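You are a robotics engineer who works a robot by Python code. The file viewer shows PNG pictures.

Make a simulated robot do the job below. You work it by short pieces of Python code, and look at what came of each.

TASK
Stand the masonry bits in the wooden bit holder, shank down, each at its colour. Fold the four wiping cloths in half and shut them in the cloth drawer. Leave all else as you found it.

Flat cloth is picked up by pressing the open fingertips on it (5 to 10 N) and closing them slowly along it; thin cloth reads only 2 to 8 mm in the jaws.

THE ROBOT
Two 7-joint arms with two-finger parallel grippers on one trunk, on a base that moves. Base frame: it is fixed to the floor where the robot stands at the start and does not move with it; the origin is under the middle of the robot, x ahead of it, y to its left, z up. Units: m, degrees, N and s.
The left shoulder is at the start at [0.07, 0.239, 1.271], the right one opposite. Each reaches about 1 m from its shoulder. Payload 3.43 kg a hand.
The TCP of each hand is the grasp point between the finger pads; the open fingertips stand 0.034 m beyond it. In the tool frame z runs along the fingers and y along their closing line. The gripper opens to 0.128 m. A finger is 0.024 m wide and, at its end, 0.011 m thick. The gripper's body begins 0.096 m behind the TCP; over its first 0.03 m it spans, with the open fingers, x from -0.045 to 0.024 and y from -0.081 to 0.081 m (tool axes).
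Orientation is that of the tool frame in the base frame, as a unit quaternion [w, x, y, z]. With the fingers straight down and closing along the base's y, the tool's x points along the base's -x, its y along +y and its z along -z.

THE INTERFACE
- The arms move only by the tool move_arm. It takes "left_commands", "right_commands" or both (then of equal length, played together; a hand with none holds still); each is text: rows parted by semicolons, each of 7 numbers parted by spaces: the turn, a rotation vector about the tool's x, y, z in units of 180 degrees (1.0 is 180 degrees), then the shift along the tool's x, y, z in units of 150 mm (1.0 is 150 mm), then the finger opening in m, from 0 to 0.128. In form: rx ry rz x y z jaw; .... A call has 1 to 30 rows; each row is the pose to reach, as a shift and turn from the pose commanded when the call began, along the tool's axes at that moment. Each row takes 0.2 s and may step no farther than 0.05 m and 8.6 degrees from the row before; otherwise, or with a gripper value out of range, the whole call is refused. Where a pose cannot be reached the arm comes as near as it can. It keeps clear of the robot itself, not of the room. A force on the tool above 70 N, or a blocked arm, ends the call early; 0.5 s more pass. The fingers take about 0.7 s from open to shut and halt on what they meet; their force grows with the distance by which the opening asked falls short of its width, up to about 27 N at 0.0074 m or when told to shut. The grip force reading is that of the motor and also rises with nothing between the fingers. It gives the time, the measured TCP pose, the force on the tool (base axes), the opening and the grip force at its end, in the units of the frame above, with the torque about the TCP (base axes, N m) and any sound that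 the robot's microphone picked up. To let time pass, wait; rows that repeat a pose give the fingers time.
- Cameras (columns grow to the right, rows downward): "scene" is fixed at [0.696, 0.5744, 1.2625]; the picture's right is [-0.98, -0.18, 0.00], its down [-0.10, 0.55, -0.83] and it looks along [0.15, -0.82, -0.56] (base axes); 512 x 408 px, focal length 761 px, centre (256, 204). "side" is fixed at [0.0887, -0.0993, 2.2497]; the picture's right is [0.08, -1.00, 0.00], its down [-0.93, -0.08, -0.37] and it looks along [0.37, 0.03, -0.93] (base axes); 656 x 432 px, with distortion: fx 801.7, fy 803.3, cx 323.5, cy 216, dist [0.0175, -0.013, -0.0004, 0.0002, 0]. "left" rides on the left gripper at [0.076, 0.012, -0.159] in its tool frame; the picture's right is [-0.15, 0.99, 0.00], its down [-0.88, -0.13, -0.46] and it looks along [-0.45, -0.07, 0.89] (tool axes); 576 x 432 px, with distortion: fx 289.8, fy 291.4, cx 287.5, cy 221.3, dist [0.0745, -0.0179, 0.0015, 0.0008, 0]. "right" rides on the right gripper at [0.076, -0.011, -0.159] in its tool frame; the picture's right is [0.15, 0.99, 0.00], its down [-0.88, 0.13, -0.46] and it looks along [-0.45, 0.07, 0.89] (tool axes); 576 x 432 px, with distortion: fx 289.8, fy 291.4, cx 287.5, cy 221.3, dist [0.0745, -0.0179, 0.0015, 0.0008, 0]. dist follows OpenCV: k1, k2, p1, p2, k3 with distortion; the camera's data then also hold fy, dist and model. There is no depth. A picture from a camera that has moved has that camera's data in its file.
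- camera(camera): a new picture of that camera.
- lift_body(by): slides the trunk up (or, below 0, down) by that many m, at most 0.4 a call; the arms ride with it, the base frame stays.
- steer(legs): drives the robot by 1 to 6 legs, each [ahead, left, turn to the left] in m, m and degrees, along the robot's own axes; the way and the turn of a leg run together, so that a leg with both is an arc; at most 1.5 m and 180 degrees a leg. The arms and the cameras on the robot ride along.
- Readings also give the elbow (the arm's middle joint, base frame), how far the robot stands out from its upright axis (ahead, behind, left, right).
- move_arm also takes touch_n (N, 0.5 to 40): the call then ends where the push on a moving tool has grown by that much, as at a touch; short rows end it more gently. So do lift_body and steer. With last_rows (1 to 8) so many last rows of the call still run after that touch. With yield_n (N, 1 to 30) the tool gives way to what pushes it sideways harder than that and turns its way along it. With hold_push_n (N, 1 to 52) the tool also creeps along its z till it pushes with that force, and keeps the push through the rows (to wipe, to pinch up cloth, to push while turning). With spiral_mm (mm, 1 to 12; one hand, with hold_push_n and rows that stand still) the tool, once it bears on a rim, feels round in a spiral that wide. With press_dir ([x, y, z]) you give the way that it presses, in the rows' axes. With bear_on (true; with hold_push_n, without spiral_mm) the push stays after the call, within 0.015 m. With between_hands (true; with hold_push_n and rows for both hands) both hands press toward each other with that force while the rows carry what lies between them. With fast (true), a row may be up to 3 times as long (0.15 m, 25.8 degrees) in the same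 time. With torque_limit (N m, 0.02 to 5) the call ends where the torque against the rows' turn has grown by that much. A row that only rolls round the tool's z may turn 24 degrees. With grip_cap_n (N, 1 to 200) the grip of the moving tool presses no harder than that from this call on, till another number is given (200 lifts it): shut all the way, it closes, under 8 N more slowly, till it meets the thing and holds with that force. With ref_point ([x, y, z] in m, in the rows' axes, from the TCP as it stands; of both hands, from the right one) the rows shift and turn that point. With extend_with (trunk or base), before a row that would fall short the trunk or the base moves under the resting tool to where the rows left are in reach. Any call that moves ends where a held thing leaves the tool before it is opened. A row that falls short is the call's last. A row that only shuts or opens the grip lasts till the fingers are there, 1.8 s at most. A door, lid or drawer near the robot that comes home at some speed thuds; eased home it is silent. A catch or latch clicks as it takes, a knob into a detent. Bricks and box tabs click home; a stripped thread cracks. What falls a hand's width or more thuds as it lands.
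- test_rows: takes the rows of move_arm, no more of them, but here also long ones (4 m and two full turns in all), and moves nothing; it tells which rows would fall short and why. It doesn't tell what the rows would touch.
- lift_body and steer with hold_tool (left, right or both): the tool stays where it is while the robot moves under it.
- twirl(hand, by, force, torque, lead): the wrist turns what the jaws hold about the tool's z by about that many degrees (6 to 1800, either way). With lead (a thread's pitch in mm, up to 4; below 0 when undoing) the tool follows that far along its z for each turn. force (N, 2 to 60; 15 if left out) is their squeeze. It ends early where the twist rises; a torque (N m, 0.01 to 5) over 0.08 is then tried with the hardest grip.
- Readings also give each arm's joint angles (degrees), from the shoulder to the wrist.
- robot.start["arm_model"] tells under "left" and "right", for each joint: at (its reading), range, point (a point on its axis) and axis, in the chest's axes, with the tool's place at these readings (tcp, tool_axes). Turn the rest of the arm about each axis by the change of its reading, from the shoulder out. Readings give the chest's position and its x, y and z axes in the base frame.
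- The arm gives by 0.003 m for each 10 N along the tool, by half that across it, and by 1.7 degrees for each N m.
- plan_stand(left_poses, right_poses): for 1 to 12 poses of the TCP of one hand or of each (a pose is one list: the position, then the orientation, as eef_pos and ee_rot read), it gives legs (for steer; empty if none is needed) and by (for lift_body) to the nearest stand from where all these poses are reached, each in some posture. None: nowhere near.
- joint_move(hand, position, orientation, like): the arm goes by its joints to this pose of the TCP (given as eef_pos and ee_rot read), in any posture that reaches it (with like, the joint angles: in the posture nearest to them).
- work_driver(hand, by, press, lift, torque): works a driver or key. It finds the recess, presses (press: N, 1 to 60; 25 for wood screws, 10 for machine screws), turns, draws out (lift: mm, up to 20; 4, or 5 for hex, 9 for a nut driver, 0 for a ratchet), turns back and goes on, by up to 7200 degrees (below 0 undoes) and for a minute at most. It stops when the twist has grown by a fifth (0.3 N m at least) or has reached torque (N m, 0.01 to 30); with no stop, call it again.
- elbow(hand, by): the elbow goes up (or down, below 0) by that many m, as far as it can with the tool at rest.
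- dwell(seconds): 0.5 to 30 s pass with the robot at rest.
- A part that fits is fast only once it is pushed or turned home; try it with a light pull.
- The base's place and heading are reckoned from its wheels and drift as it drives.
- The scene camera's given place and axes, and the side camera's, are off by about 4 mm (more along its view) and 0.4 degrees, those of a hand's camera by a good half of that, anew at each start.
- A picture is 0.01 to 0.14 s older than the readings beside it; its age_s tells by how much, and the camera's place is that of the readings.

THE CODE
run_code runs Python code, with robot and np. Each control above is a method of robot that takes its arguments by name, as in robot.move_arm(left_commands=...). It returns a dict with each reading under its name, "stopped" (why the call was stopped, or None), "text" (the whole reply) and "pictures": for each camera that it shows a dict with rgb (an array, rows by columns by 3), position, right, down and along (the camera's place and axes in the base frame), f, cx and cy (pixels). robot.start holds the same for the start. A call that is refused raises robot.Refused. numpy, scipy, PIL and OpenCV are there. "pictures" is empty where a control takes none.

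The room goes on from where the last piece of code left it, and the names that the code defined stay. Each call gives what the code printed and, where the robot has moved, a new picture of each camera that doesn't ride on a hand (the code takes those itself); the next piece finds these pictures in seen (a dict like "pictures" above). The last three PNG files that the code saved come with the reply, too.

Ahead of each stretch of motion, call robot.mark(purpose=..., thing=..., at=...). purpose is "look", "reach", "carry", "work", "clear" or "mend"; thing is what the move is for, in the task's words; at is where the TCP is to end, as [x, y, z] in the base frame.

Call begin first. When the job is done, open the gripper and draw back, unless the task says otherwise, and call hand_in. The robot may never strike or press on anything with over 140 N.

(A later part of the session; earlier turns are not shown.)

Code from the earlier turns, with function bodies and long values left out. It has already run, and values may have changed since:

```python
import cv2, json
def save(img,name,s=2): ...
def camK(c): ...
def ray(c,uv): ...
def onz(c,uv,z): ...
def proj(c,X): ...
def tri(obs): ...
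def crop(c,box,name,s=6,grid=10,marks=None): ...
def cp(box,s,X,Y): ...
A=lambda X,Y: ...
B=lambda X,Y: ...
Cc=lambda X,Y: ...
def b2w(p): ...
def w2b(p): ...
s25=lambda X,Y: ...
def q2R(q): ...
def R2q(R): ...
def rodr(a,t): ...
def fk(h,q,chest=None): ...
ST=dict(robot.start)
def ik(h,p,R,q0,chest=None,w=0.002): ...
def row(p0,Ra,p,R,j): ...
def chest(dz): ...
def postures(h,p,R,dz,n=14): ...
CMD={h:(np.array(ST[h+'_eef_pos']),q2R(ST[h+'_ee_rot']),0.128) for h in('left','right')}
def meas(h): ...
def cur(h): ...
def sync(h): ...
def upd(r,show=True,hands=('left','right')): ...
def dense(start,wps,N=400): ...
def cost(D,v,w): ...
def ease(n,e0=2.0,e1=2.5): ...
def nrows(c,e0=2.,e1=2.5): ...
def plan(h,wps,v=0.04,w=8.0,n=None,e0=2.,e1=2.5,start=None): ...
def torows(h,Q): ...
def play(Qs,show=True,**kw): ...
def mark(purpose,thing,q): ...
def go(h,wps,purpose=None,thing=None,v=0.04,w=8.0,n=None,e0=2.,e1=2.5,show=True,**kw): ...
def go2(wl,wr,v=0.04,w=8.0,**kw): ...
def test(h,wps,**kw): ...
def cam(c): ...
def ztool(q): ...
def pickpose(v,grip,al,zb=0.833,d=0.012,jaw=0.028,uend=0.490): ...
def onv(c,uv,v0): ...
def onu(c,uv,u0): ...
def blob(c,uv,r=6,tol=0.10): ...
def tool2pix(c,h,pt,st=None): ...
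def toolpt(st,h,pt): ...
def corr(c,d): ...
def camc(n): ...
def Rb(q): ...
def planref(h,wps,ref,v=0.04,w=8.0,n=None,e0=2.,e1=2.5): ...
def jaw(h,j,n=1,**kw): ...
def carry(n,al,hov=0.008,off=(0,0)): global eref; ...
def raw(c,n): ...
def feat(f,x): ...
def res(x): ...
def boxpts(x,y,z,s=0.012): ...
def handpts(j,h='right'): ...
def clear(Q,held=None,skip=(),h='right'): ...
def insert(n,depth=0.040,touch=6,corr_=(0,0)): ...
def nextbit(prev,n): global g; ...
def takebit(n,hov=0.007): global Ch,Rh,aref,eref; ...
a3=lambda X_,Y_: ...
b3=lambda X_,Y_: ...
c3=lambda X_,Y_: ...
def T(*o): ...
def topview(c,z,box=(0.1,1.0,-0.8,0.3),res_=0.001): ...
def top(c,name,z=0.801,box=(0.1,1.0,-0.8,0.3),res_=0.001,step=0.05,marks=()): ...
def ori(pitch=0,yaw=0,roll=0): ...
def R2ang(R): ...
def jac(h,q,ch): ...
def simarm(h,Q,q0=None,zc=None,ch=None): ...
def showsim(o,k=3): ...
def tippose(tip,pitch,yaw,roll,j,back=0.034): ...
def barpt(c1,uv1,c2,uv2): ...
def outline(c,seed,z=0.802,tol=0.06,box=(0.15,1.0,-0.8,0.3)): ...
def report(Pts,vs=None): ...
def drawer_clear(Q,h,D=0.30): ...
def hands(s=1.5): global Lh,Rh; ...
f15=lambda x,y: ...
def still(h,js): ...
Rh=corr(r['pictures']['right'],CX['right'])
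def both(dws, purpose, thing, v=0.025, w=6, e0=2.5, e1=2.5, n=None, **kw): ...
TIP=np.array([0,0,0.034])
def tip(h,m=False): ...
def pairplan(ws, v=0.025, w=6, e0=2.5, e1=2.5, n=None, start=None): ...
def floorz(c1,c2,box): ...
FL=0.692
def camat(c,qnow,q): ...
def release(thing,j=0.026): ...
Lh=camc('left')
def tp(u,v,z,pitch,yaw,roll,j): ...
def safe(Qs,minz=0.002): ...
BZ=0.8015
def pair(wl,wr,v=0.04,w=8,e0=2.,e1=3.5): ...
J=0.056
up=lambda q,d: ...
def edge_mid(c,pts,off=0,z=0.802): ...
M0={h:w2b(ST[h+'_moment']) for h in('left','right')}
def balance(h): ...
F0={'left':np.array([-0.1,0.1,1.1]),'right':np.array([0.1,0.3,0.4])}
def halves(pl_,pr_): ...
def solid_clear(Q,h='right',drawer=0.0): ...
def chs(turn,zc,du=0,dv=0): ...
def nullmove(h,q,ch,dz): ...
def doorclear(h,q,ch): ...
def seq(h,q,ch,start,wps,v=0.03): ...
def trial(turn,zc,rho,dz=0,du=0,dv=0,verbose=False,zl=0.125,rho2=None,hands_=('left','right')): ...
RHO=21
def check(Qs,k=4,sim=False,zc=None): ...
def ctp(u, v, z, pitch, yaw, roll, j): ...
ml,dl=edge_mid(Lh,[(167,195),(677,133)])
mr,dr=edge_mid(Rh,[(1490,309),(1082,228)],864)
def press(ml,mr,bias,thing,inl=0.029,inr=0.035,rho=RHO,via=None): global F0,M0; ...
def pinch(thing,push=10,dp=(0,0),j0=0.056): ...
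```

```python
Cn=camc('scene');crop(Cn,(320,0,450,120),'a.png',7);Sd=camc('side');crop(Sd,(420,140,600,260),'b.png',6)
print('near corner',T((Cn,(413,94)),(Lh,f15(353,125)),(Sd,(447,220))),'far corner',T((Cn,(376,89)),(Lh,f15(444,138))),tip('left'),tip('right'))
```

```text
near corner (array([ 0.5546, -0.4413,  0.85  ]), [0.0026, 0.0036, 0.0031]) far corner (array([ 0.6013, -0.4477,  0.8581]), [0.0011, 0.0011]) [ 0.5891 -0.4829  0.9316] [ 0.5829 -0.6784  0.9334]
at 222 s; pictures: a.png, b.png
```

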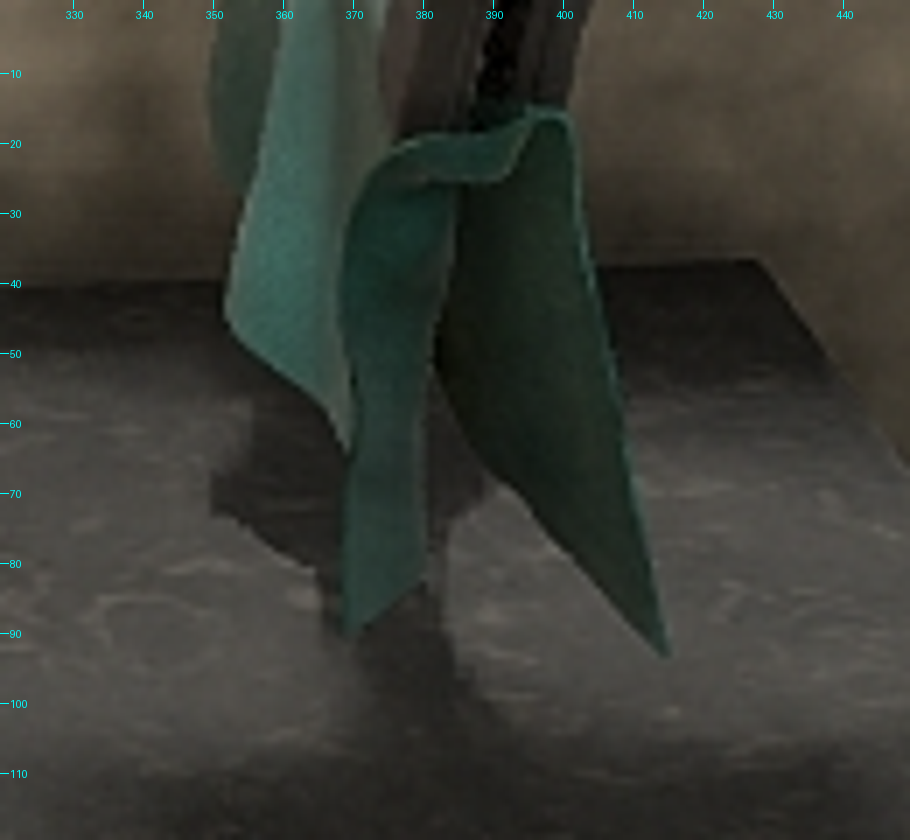

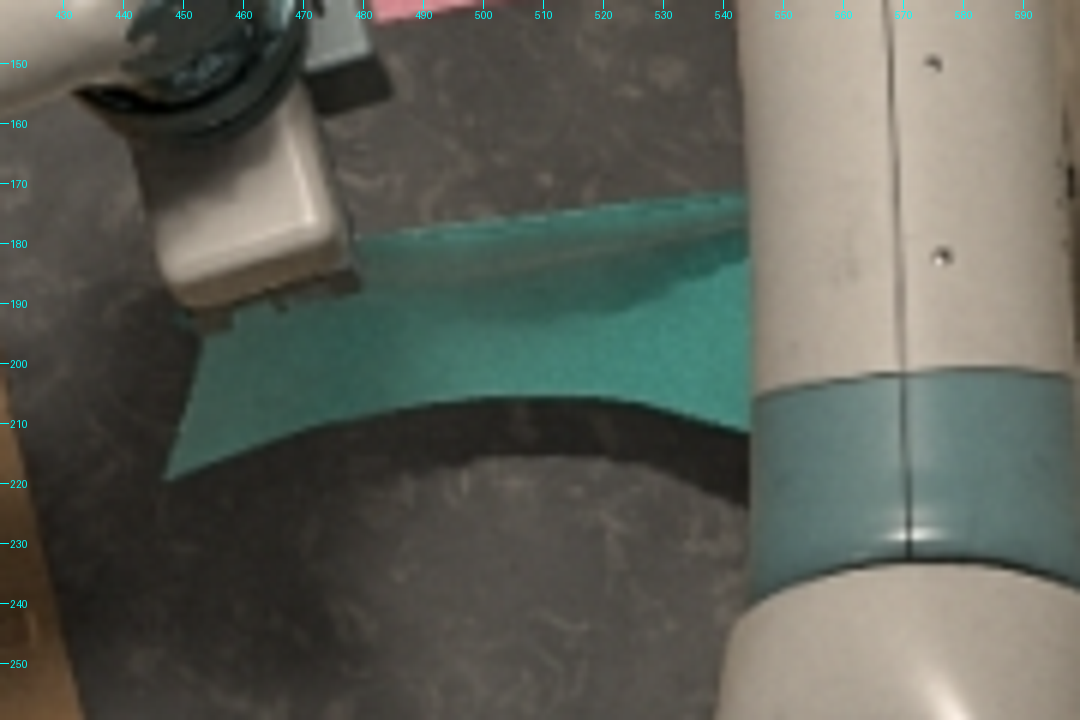

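```python
VR=-0.415
Qa=pairplan([[0.53,-0.53,0.935,0,-RHO],[0.495,VR,0.937,4,-RHO],[0.485,VR,0.895,8,-RHO]],v=0.028,e1=1.5)
oka=check(Qa);safe(Qa)
sv=dict(CMD)
for h in Qa: q=Qa[h][-1];CMD[h]=(b2w(q[:3]),ori(*q[3:6]),q[6])
Qb=pairplan([[0.46,VR,0.86,9,-RHO],[0.405,VR,0.785,10,-RHO],[0.345,VR,0.765,10,-RHO],[0.264,VR,FL+0.018,9,-RHO]],v=0.016,e0=1,e1=2)
CMD.update(sv)
Qs={h:np.vstack([Qa[h],Qb[h]]) for h in Qa}
print(check(Qs,sim=True));safe(Qs)
```

```text
left 10 {} bits (np.float64(0.1272), 'green') door 0.349 elbow z 1.128 err 0.000 [ 43.  17. -72.  98.  34. -78.  12.]
right 10 {} bits (np.float64(0.2169), 'green') door 0.111 elbow z 1.102 err 0.000 [ 35.  19. -44.  89.  15. -98. -82.]
every row is in reach
left 30 {'bench': (0.014, 16.0), 'front': (0.024, 28.9), 'floor': (0.002, 28.9)} bits (np.float64(0.1272), 'green') door 0.349 elbow z 1.031 err 0.000 [ 22.   4. -85.  84.   5. -67.  26.]
   0 [ 59.  -5. -64.  48.  54. -67. -16.] elb [ 0.473 -0.061  1.218] wr [ 0.582 -0.379  1.184] err 0.000
   4 [ 51.   7. -67.  80.  48. -75.   1.] elb [0.494 0.033 1.171] wr [ 0.517 -0.305  1.187] err 0.000
   8 [ 44.  17. -71.  98.  36. -78.  11.] elb [0.487 0.114 1.133] wr [ 0.455 -0.222  1.155] err 0.000
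   12 [ 40.  15. -74.  97.  29. -75.  14.] elb [0.462 0.114 1.109] wr [ 0.418 -0.222  1.109] err 0.000
   16 [ 35.  13. -77.  93.  22. -72.  17.] elb [0.431 0.111 1.085] wr [ 0.377 -0.222  1.059] err 0.000
   20 [ 31.  10. -80.  91.  16. -71.  20.] elb [0.397 0.106 1.063] wr [ 0.326 -0.222  1.023] err 0.000
   24 [ 26.   7. -82.  89.  10. -70.  23.] elb [0.361 0.101 1.045] wr [ 0.273 -0.222  0.994] err 0.000
   28 [ 22.   4. -84.  85.   6. -67.  26.] elb [0.325 0.094 1.031] wr [ 0.225 -0.222  0.962] err 0.000
   29 [ 22.   4. -85.  84.   5. -67.  26.] elb [0.322 0.093 1.031] wr [ 0.222 -0.222  0.959] err 0.000
right 30 {'bench': (0.014, 16.0), 'front': (0.024, 28.9), 'floor': (0.002, 28.9)} bits (np.float64(0.2169), 'green') door 0.111 elbow z 1.063 err 0.000 [  7.  34. -45.  95.   6. -73. -73.]
   0 [  59.   11.  -42.   37.   20.  -82. -102.] elb [ 0.256 -0.477  1.23 ] wr [ 0.576 -0.576  1.186] err 0.000
   4 [ 46.  17. -42.  71.  19. -98. -91.] elb [ 0.179 -0.493  1.158] wr [ 0.516 -0.499  1.188] err 0.000
   8 [ 36.  19. -44.  89.  15. -99. -83.] elb [ 0.125 -0.474  1.107] wr [ 0.454 -0.418  1.155] err 0.000
   12 [ 30.  21. -45.  90.  13. -93. -81.] elb [ 0.085 -0.473  1.088] wr [ 0.418 -0.417  1.109] err 0.000
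   16 [ 25.  24. -45.  91.  11. -87. -79.] elb [ 0.044 -0.471  1.073] wr [ 0.377 -0.417  1.059] err 0.000
   20 [ 19.  28. -45.  93.  10. -82. -77.] elb [-0.005 -0.472  1.065] wr [ 0.326 -0.418  1.023] err 0.000
   24 [ 13.  31. -45.  96.   8. -79. -75.] elb [-0.053 -0.474  1.063] wr [ 0.273 -0.417  0.994] err 0.000
   28 [  7.  34. -45.  96.   6. -74. -73.] elb [-0.092 -0.472  1.065] wr [ 0.225 -0.417  0.962] err 0.000
   29 [  7.  34. -45.  95.   6. -73. -73.] elb [-0.095 -0.472  1.065] wr [ 0.222 -0.417  0.959] err 0.000
every row is in reach
True
at 222 s; pictures: scene, side
```

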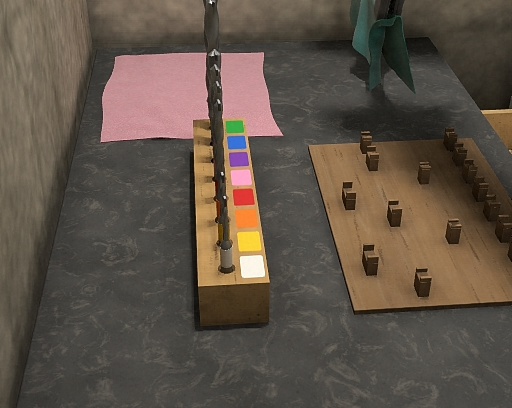

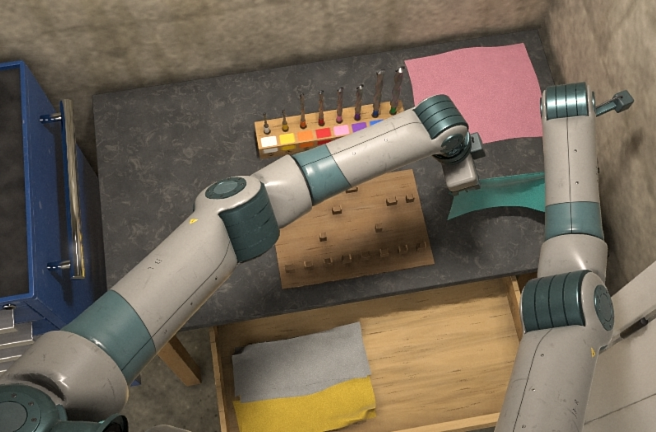

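```python
mark('carry','teal wiping cloth',Qs['right'][-1]);play(Qs)
hands();Sd=camc('side');top(Sd,'a.png',z=0.697,box=(0.15,0.5,-0.62,-0.15),res_=0.0005)
```

```text
t 229.2 stopped None chest z 1.427 []
  left [  0.2576  -0.3047   0.7429   9.1784 -89.9328 -21.0247   0.0027] F [ 1.8 -1.1  2.5] grip 26.7 elb [0.32  0.096 1.03 ] q [22.1, 4.0, -84.5, 84.6, 5.5, -67.4, 26.0]
  right [  0.2584  -0.4998   0.7428   8.7071  90.0799 -20.7916   0.0021] F [0.2 2.2 1. ] grip 27.1 elb [-0.096 -0.471  1.065] q [7.5, 34.0, -45.7, 95.6, 6.4, -74.1, -73.0]
at 229 s; pictures: scene, side, hands.png, a.png
```

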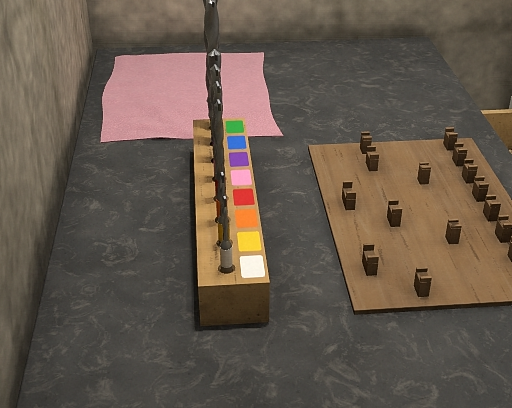

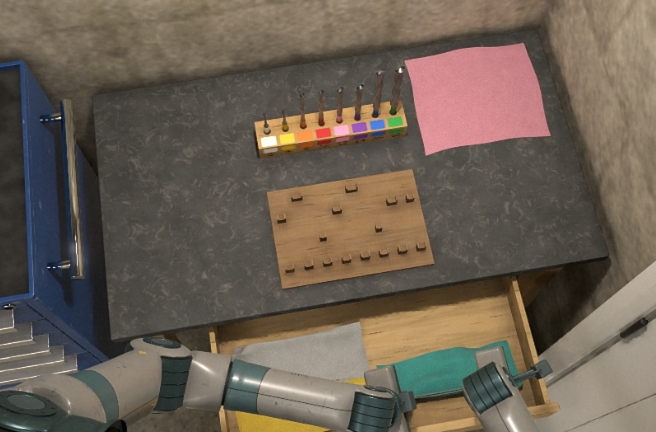

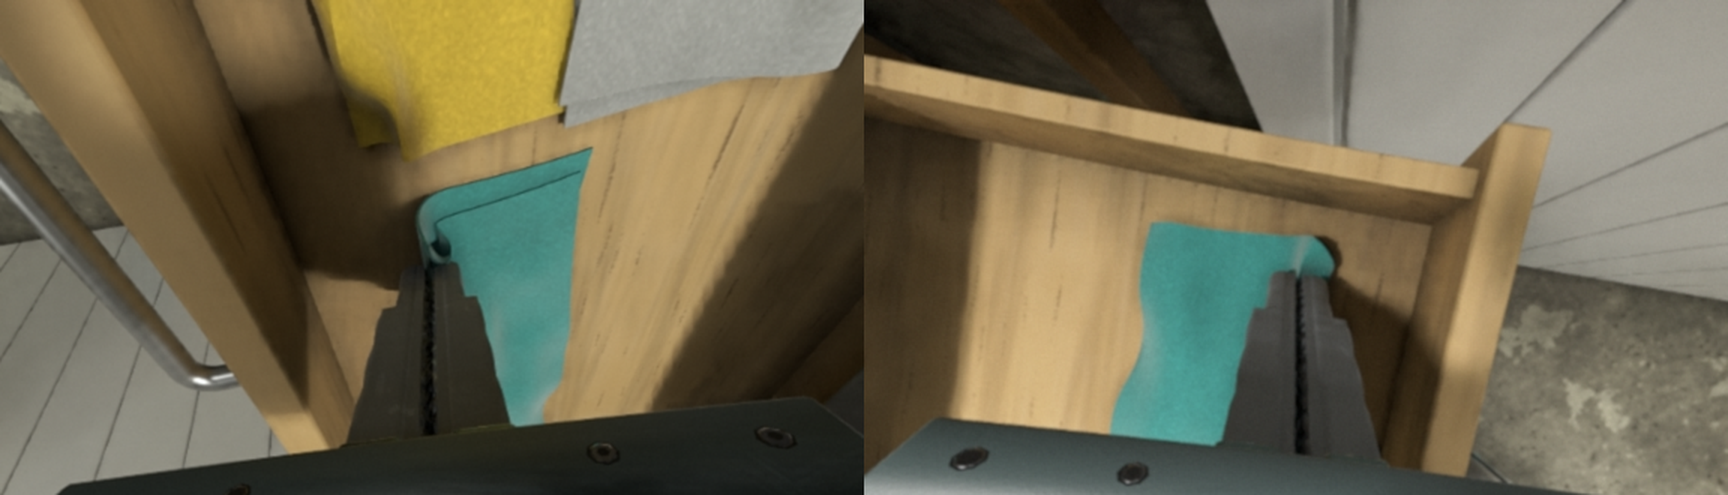

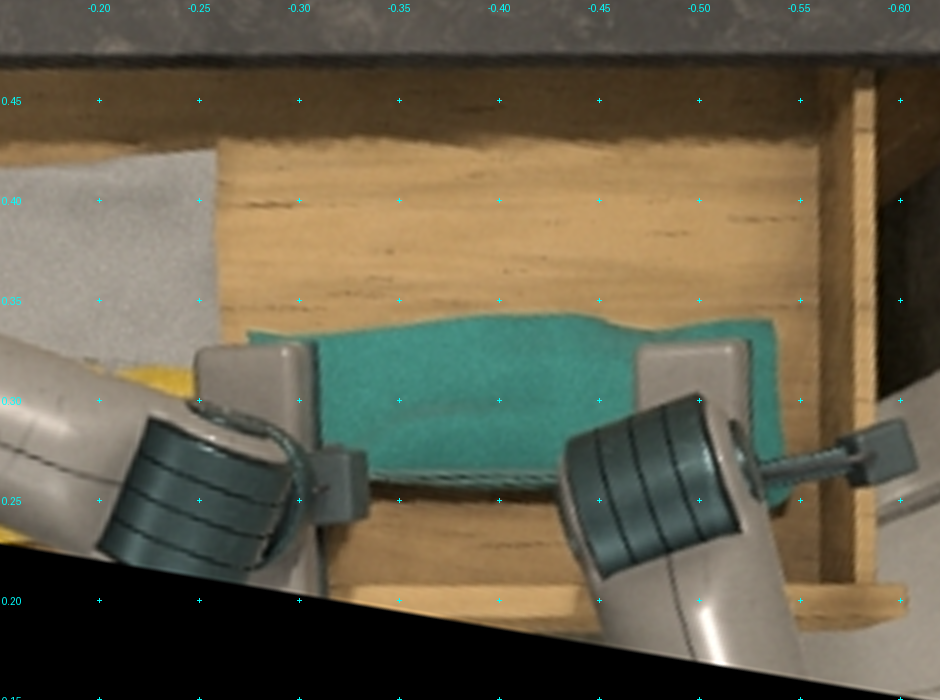

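```python
def cropE(c,box,name,s=6):
    img=np.asarray(c['rgb']).astype(np.float32);x0,y0,x1,y1=box;sub=img[y0:y1,x0:x1]
    g=cv2.GaussianBlur(sub,(0,0),0.7);o=g+2.5*(g-cv2.GaussianBlur(g,(0,0),5))
    im=img.copy();im[y0:y1,x0:x1]=np.clip(o,0,255);crop(im,box,name,s)
def avg(n,k=6):
    cs=[camc(n) for _ in range(k)];c=dict(cs[0]);c['rgb']=np.mean([x['rgb'] for x in cs],0);return c
Ra_=avg('right');La_=avg('left');cropE(Ra_,(150,125,330,300),'a.png');cropE(La_,(260,80,420,290),'b.png',5)
```

```text
at 229 s; pictures: a.png, b.png
```

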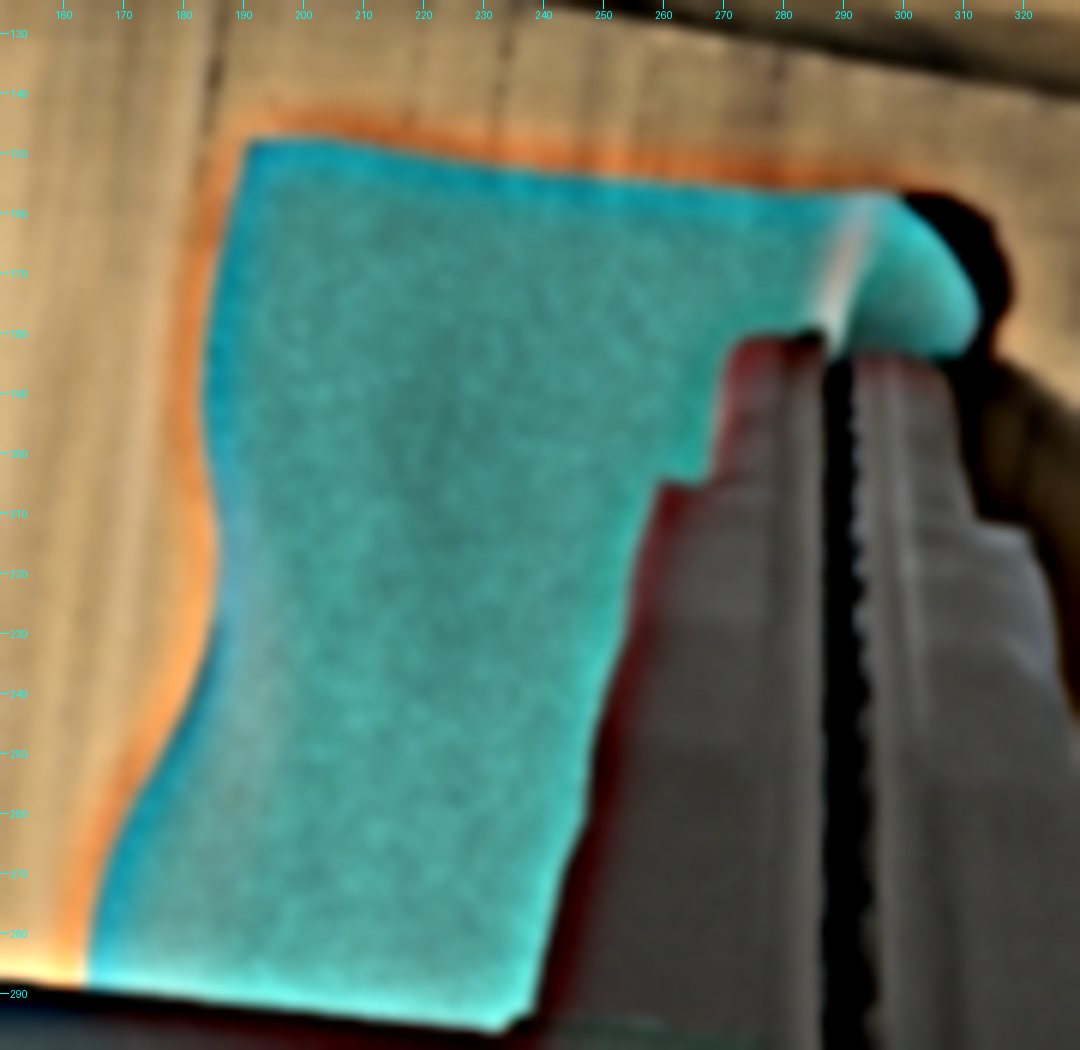

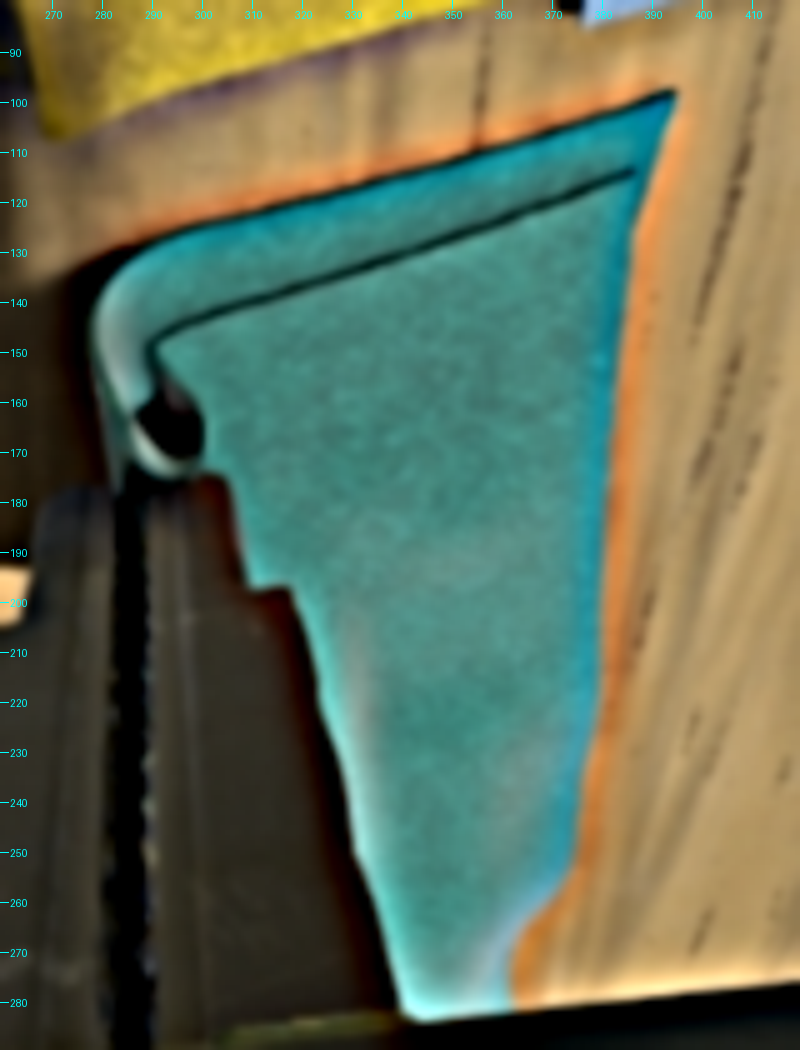

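```python
Sa_=avg('side');crop(Sa_,(385,325,535,410),'a.png',9)
# heights at which the outlines of the three cameras agree
def mask_teal(c,z,box):
    im=topview(c,z,box,0.0005).astype(np.float32);return (im[...,1]-im[...,0])/(im.sum(2)+10)
box=(0.30,0.38,-0.56,-0.26)
def edge_u(c,z):
    m=cv2.GaussianBlur(mask_teal(c,z,box),(0,0),1.5);o=[]
    for v in np.arange(-0.28,-0.545,-0.02):
        col=m[:,int((box[3]-v)/0.0005)];lo=np.median(col[:20]);hi=col.max()
        o.append(box[1]-0.0005*np.argmax(col>(lo+hi)/2) if hi>0.1 else np.nan)
    return np.array(o)
print(np.arange(-0.28,-0.545,-0.02))
for z in(0.695,0.705):
    for n,c in(('side',Sa_),('right',Ra_),('left',La_)): print(z,n,edge_u(c,z).round(3))
print(w2b(Ra_['position']),w2b(La_['position']))
```

```text
[-0.28 -0.3  -0.32 -0.34 -0.36 -0.38 -0.4  -0.42 -0.44 -0.46 -0.48 -0.5  -0.52 -0.54]
0.695 side [0.334   nan 0.334 0.336 0.338 0.341 0.342 0.342 0.342 0.336   nan 0.338 0.34    nan]
0.695 right [  nan   nan   nan   nan   nan   nan   nan 0.35  0.349 0.342 0.34  0.347 0.348   nan]
0.695 left [0.336 0.336 0.338 0.34  0.342 0.346 0.346 0.347 0.348 0.338 0.338   nan   nan   nan]
0.705 side [0.332   nan 0.332 0.334 0.337 0.34  0.341 0.341 0.34  0.334 0.334 0.337 0.338   nan]
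0.705 right [  nan   nan   nan   nan   nan   nan   nan   nan 0.345 0.338 0.336 0.342 0.344   nan]
0.705 left [0.33  0.331 0.333 0.336 0.338 0.34  0.34  0.342 0.334 0.332   nan   nan   nan   nan]
[ 0.2462 -0.5172  0.9209] [ 0.2419 -0.1781  0.8633]
at 229 s; pictures: a.png
```

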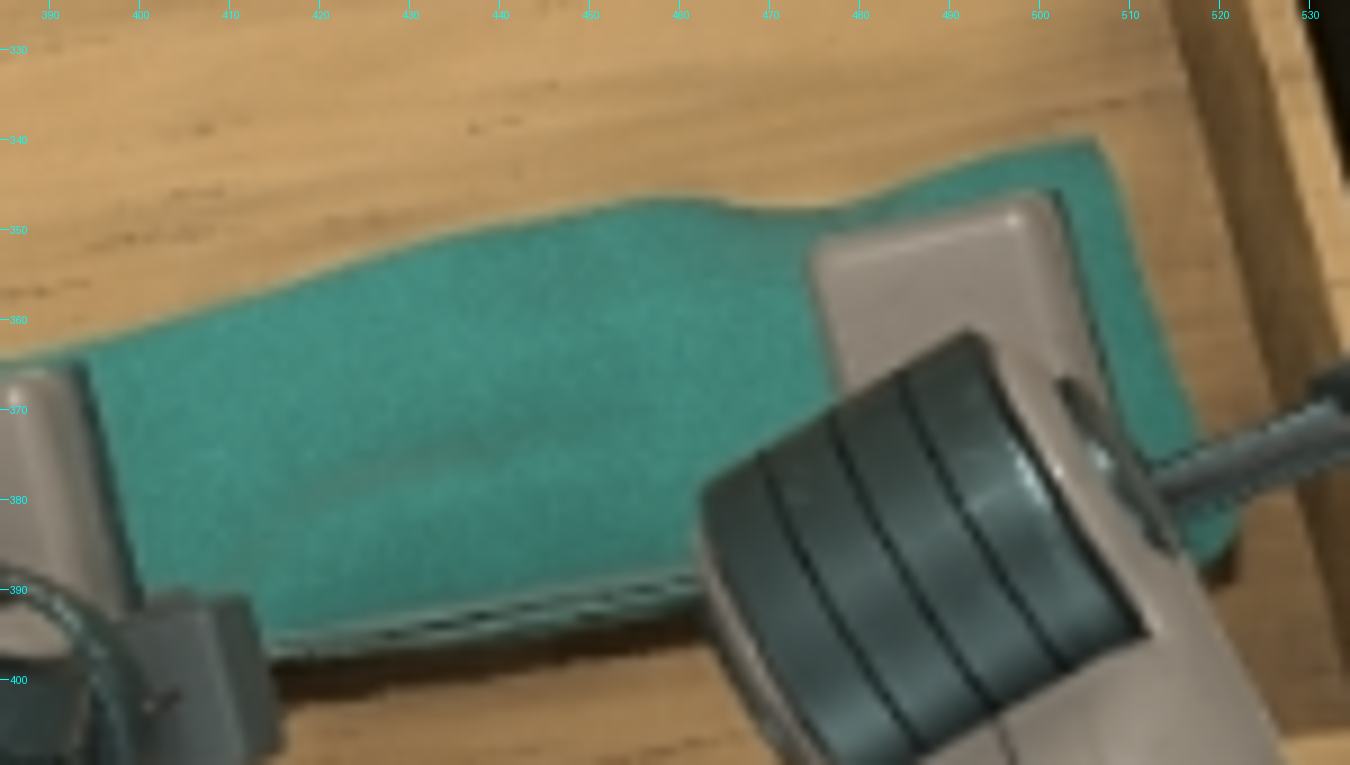

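```python
Qs=pairplan([[0.31,VR,0.765,10,-RHO],[0.37,VR,0.815,14,-RHO],[0.418,VR,0.818,18,-RHO]],v=0.022)
assert check(Qs);safe({h:Q[1:] for h,Q in Qs.items()})
mark('mend','teal wiping cloth',Qs['right'][-1]);play(Qs)
hands();Sd=avg('side',3);crop(Sd,(350,260,540,380),'a.png',7)
```

```text
left 11 {'bench': (0.024, 10.2), 'front': (0.028, 0.0), 'floor': (0.007, 0.0)} bits (np.float64(0.3304), 'pink') door 0.397 elbow z 1.032 err 0.000 [ 33.  11. -79.  95.  11. -78.  22.]
right 11 {'bench': (0.024, 10.2), 'front': (0.028, 0.0), 'floor': (0.007, 0.0)} bits (np.float64(0.3314), 'green') door 0.136 elbow z 1.065 err 0.000 [ 21.  28. -45.  96.  10. -79. -78.]
every row is in reach
t 231.8 stopped None chest z 1.4269 []
  left [  0.4069  -0.3057   0.8491  17.7703 -89.8602 -20.7908   0.0027] F [ 1.5 -0.6  1.6] grip 27.1 elb [0.408 0.106 1.072] q [32.9, 10.7, -78.0, 95.9, 11.0, -78.4, 21.2]
  right [  0.4075  -0.5006   0.8495  17.6021  89.7262 -20.9195   0.0021] F [-0.3  1.9  0.9] grip 27.0 elb [ 0.001 -0.479  1.072] q [20.7, 28.0, -44.1, 97.1, 10.1, -80.1, -78.1]
at 233 s; pictures: scene, side, hands.png, a.png
```

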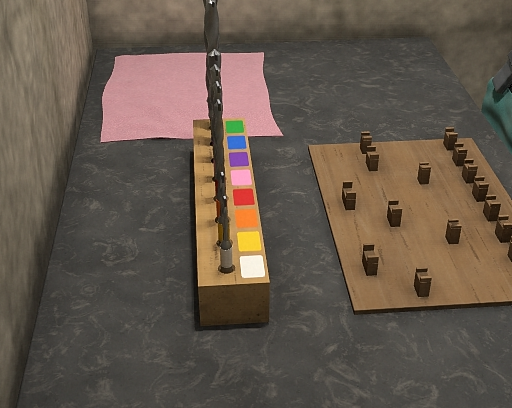

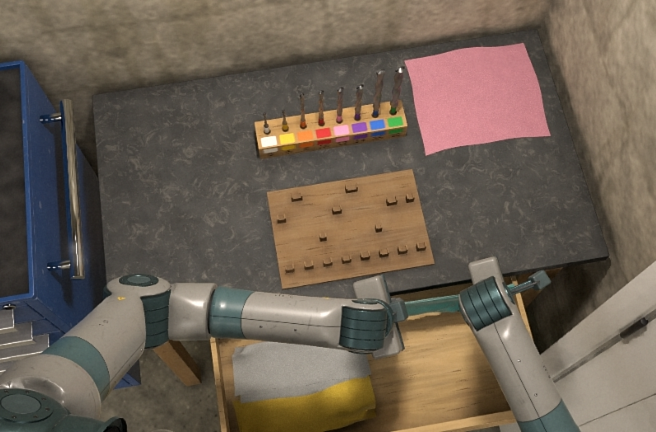

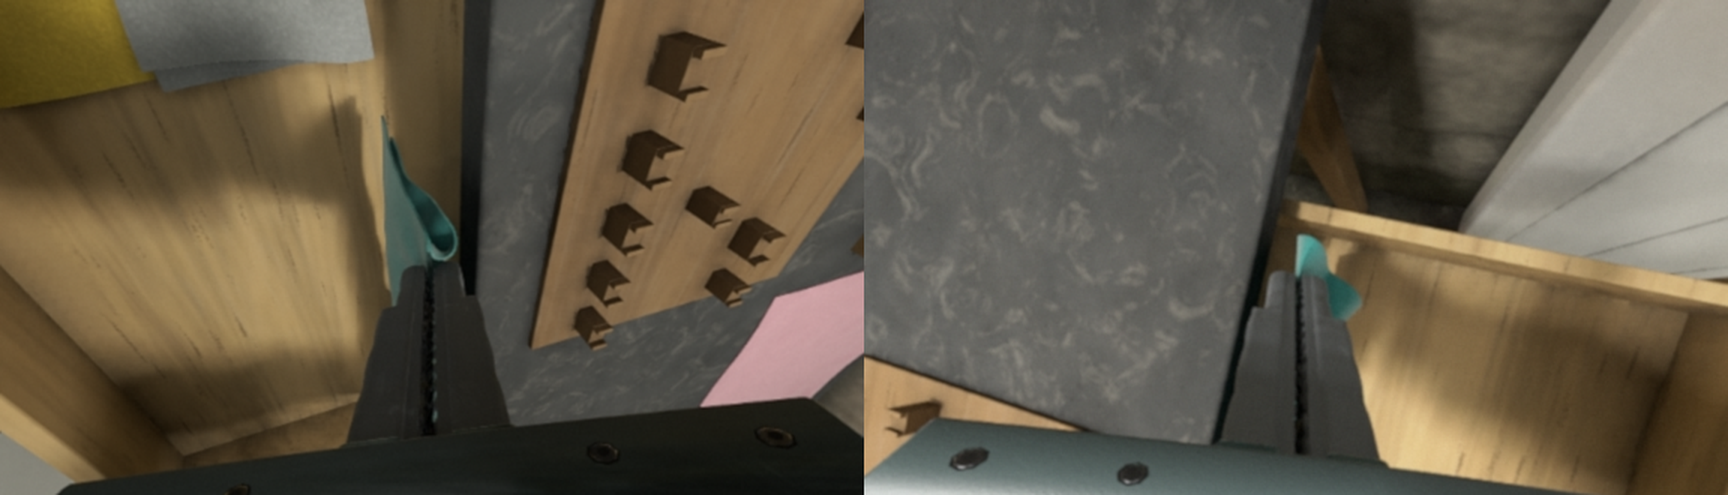

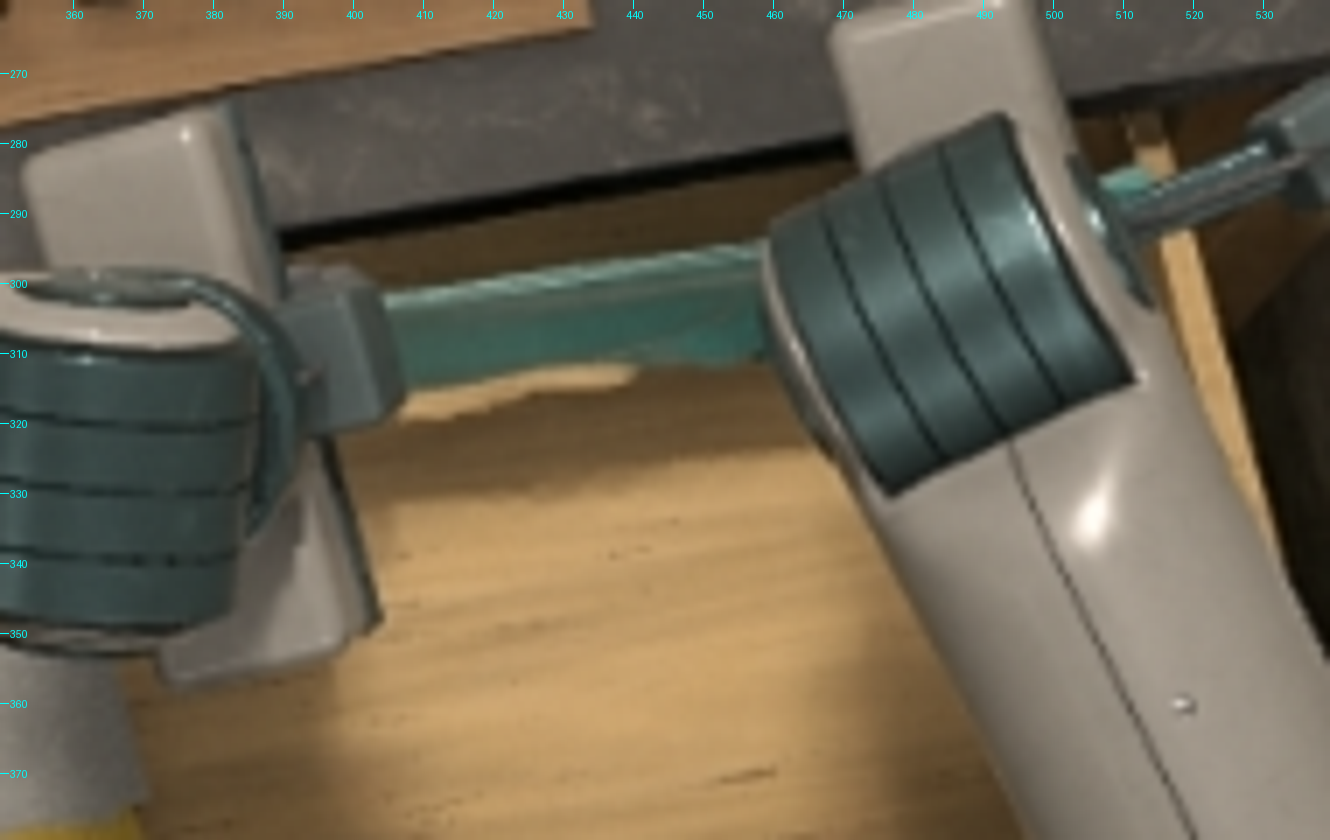

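```python
Ra_=avg('right');crop(Ra_,(265,140,355,240),'a.png',9);Sa_=avg('side',8);crop(Sa_,(400,285,470,325),'b.png',16);crop(avg('scene',3),(462,50,512,170),'c.png',7)
for u0 in(0.40,0.418): print([onu(Sa_,p,u0) for p in[(410,315),(425,312),(440,311),(455,311)]])
for z in(0.72,0.76): print(w2b(onz(Ra_,f15(1362-864,300),z)),w2b(onz(Ra_,f15(1340-864,320),z)),w2b(onz(Lh,f15(383,117),z)))
```

```text
[array([ 0.4   , -0.3464,  0.7851]), array([ 0.4   , -0.3747,  0.789 ]), array([ 0.4   , -0.4052,  0.7768]), array([ 0.4   , -0.4376,  0.7561])]
[array([ 0.418 , -0.3583,  0.7079]), array([ 0.418 , -0.3881,  0.7121]), array([ 0.418 , -0.4202,  0.6992]), array([ 0.418 , -0.4543,  0.6774])]
[ 0.3952 -0.5193  0.72  ] [ 0.4064 -0.5021  0.72  ] [ 0.4231 -0.2764  0.72  ]
[ 0.3919 -0.5193  0.76  ] [ 0.4016 -0.5044  0.76  ] [ 0.4142 -0.2609  0.76  ]
at 233 s; pictures: a.png, b.png, c.png
```

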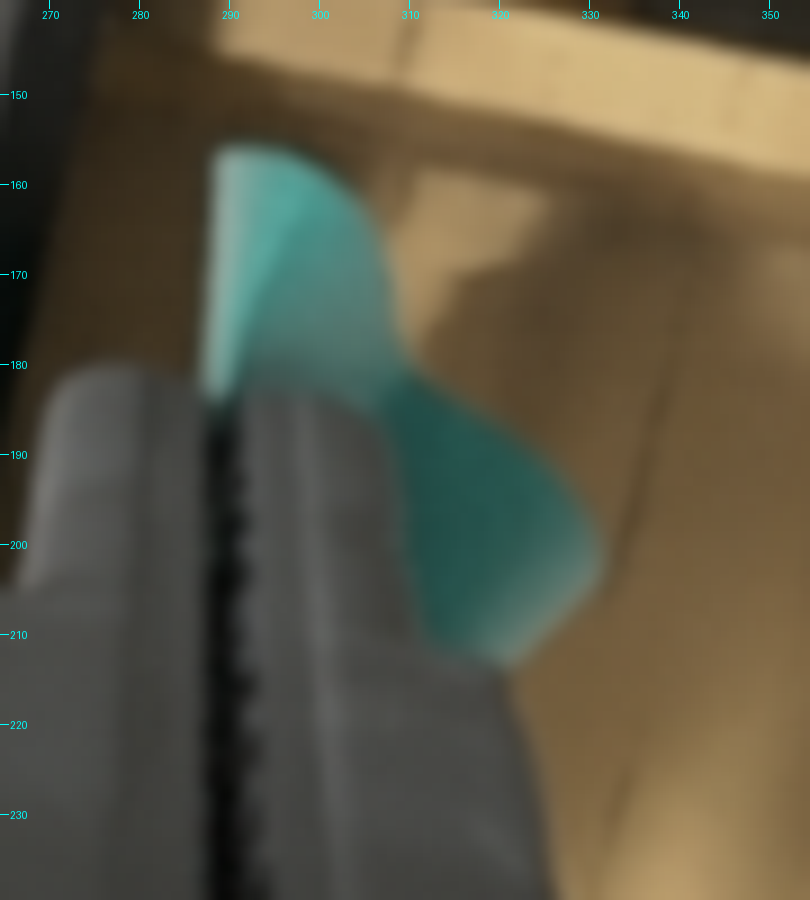

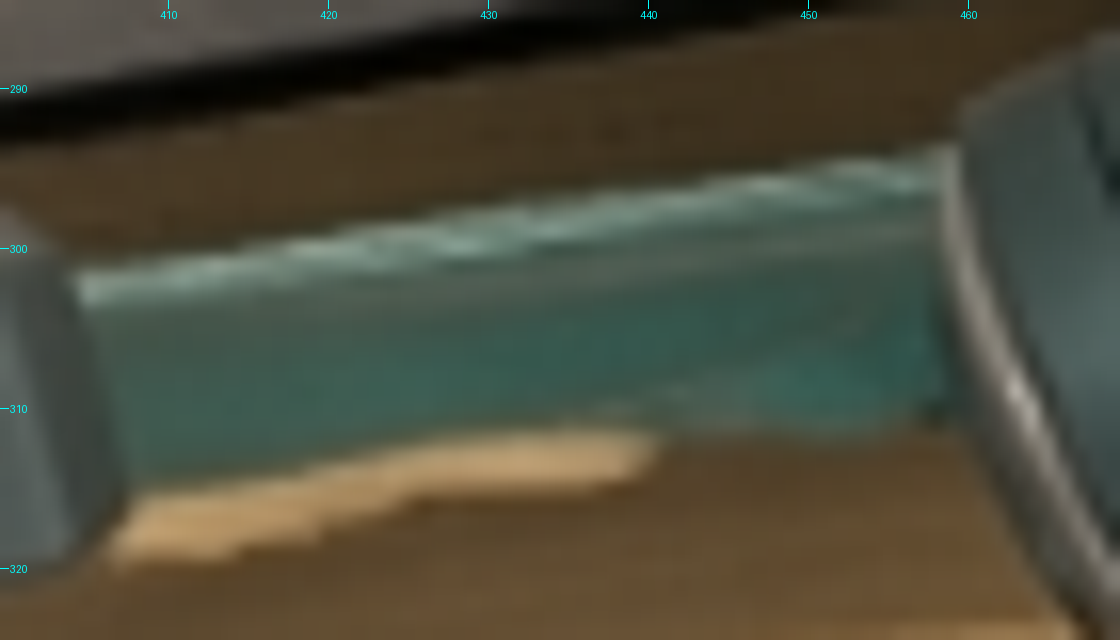

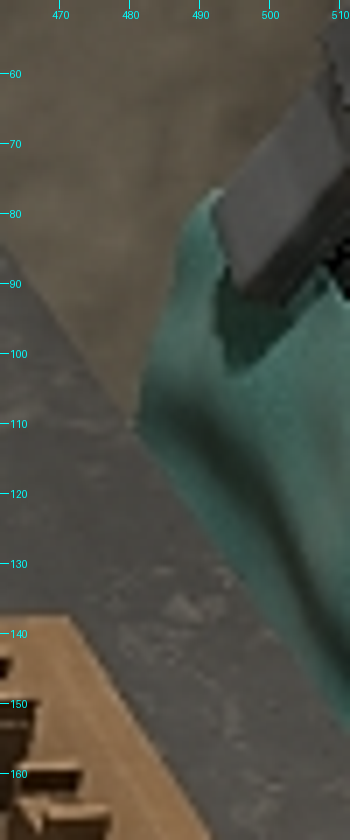

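```python
t0=tip('right');q=cur('right')
Q=planref('right',[np.r_[t0,10,90,-5,0]],TIP,v=0.02,w=5);Qs={'right':Q}
assert check(Qs);safe(Qs)
mark('look','teal wiping cloth',Q[-1]);play(Qs)
Ra_=avg('right');crop(Ra_,(245,120,365,240),'a.png',8);Sa_=avg('side',8);crop(Sa_,(400,275,530,335),'b.png',10)
```

```text
right 6 {'bench': (0.024, 1.0)} bits (np.float64(0.3163), 'green') door 0.126 elbow z 1.073 err 0.000 [ 26.  28. -39.  89.  31. -84. -86.]
every row is in reach
t 234.5 stopped None chest z 1.4269 []
  right [ 0.412  -0.5092  0.8521  9.5501 89.9764 -4.6762  0.0021] F [-0.   2.6  0.5] grip 27.1 elb [ 0.032 -0.495  1.089] q [26.2, 27.6, -38.7, 88.9, 31.4, -84.6, -85.6]
at 235 s; pictures: scene, side, a.png, b.png
```

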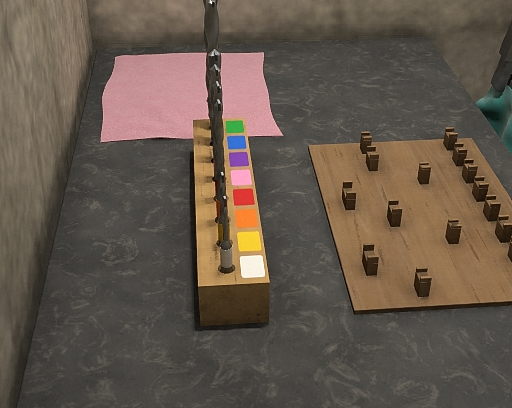

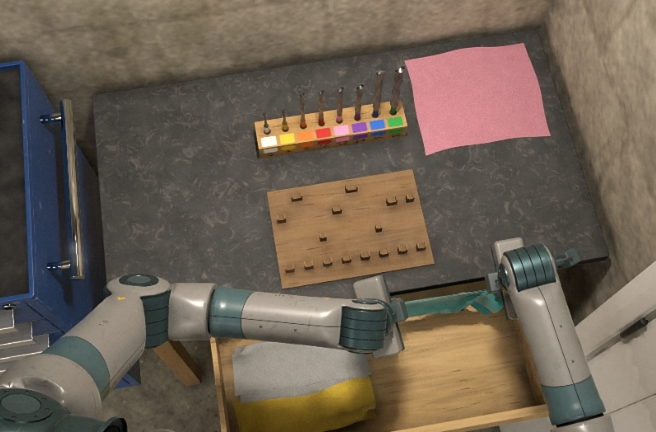

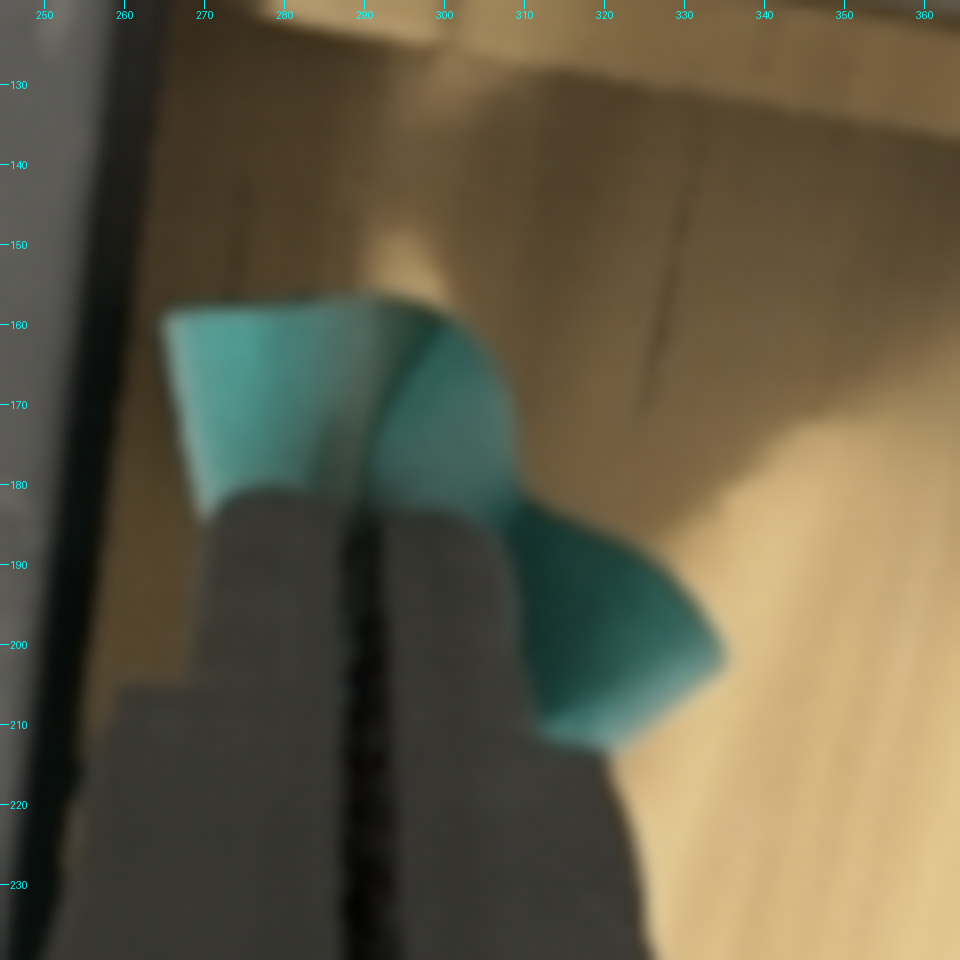

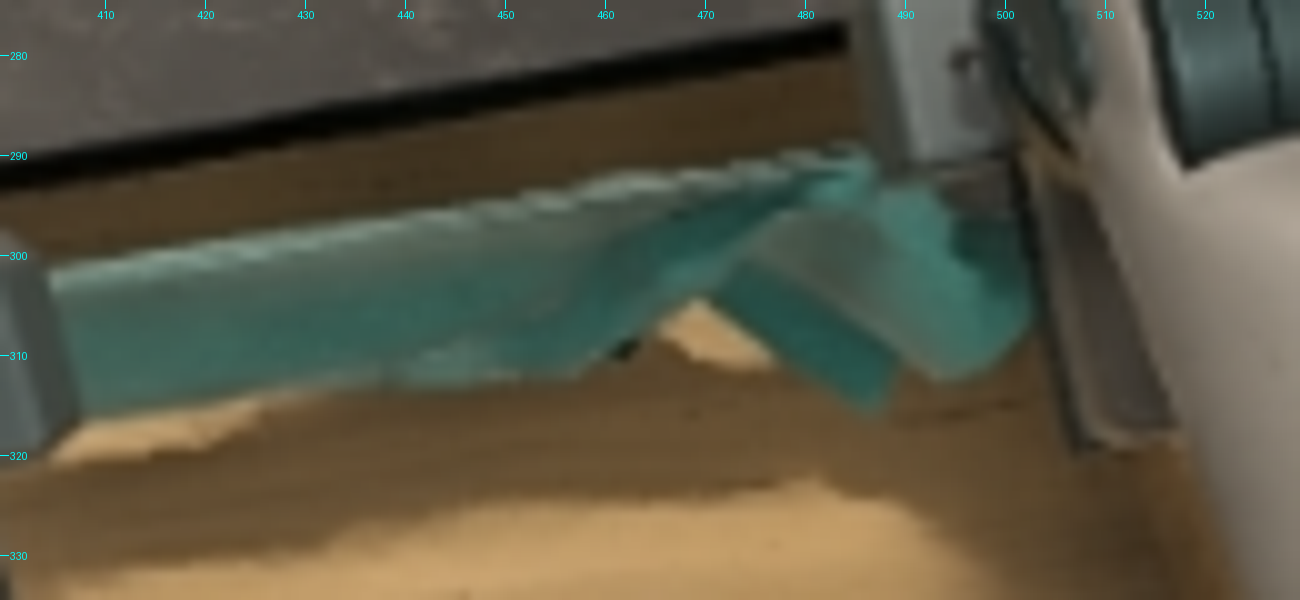

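```python
tl,tr=tip('left'),tip('right')
Qs={'left':planref('left',[np.r_[tl+[0,0,-0.004],16,-90,-15,0]],TIP,w=6,n=7),'right':planref('right',[np.r_[tr+[0,0.0,0.004],16,90,-31,0]],TIP,w=6,n=7)}
print([len(q) for q in Qs.values()]);assert check(Qs);safe(Qs)
mark('mend','teal wiping cloth',Qs['right'][-1]);play(Qs)
hands();Sa_=avg('side',6);crop(Sa_,(380,265,540,345),'b.png',8)
```

```text
[7, 7]
left 7 {'bench': (0.022, 6.1)} bits (np.float64(0.3253), 'purple') door 0.372 elbow z 1.073 err 0.000 [ 35.   8. -78.  92.  16. -82.  18.]
right 7 {'bench': (0.025, 6.1)} bits (np.float64(0.3165), 'green') door 0.127 elbow z 1.067 err 0.000 [ 22.  26. -50.  96.  -1. -85. -75.]
every row is in reach
t 236.6 stopped None chest z 1.4269 []
  left [  0.4076  -0.3091   0.8464  16.2172 -89.7278 -15.0448   0.0027] F [ 1.8 -1.9  1.7] grip 26.6 elb [0.409 0.083 1.079] q [34.8, 8.1, -77.7, 92.4, 15.7, -82.6, 18.5]
  right [  0.4085  -0.4954   0.8512  15.8564  89.7524 -31.0076   0.0021] F [-0.4  3.4  1.3] grip 27.2 elb [ 0.017 -0.47   1.068] q [22.2, 25.9, -50.5, 96.4, -0.8, -85.4, -74.1]
at 237 s; pictures: scene, side, hands.png, b.png
```

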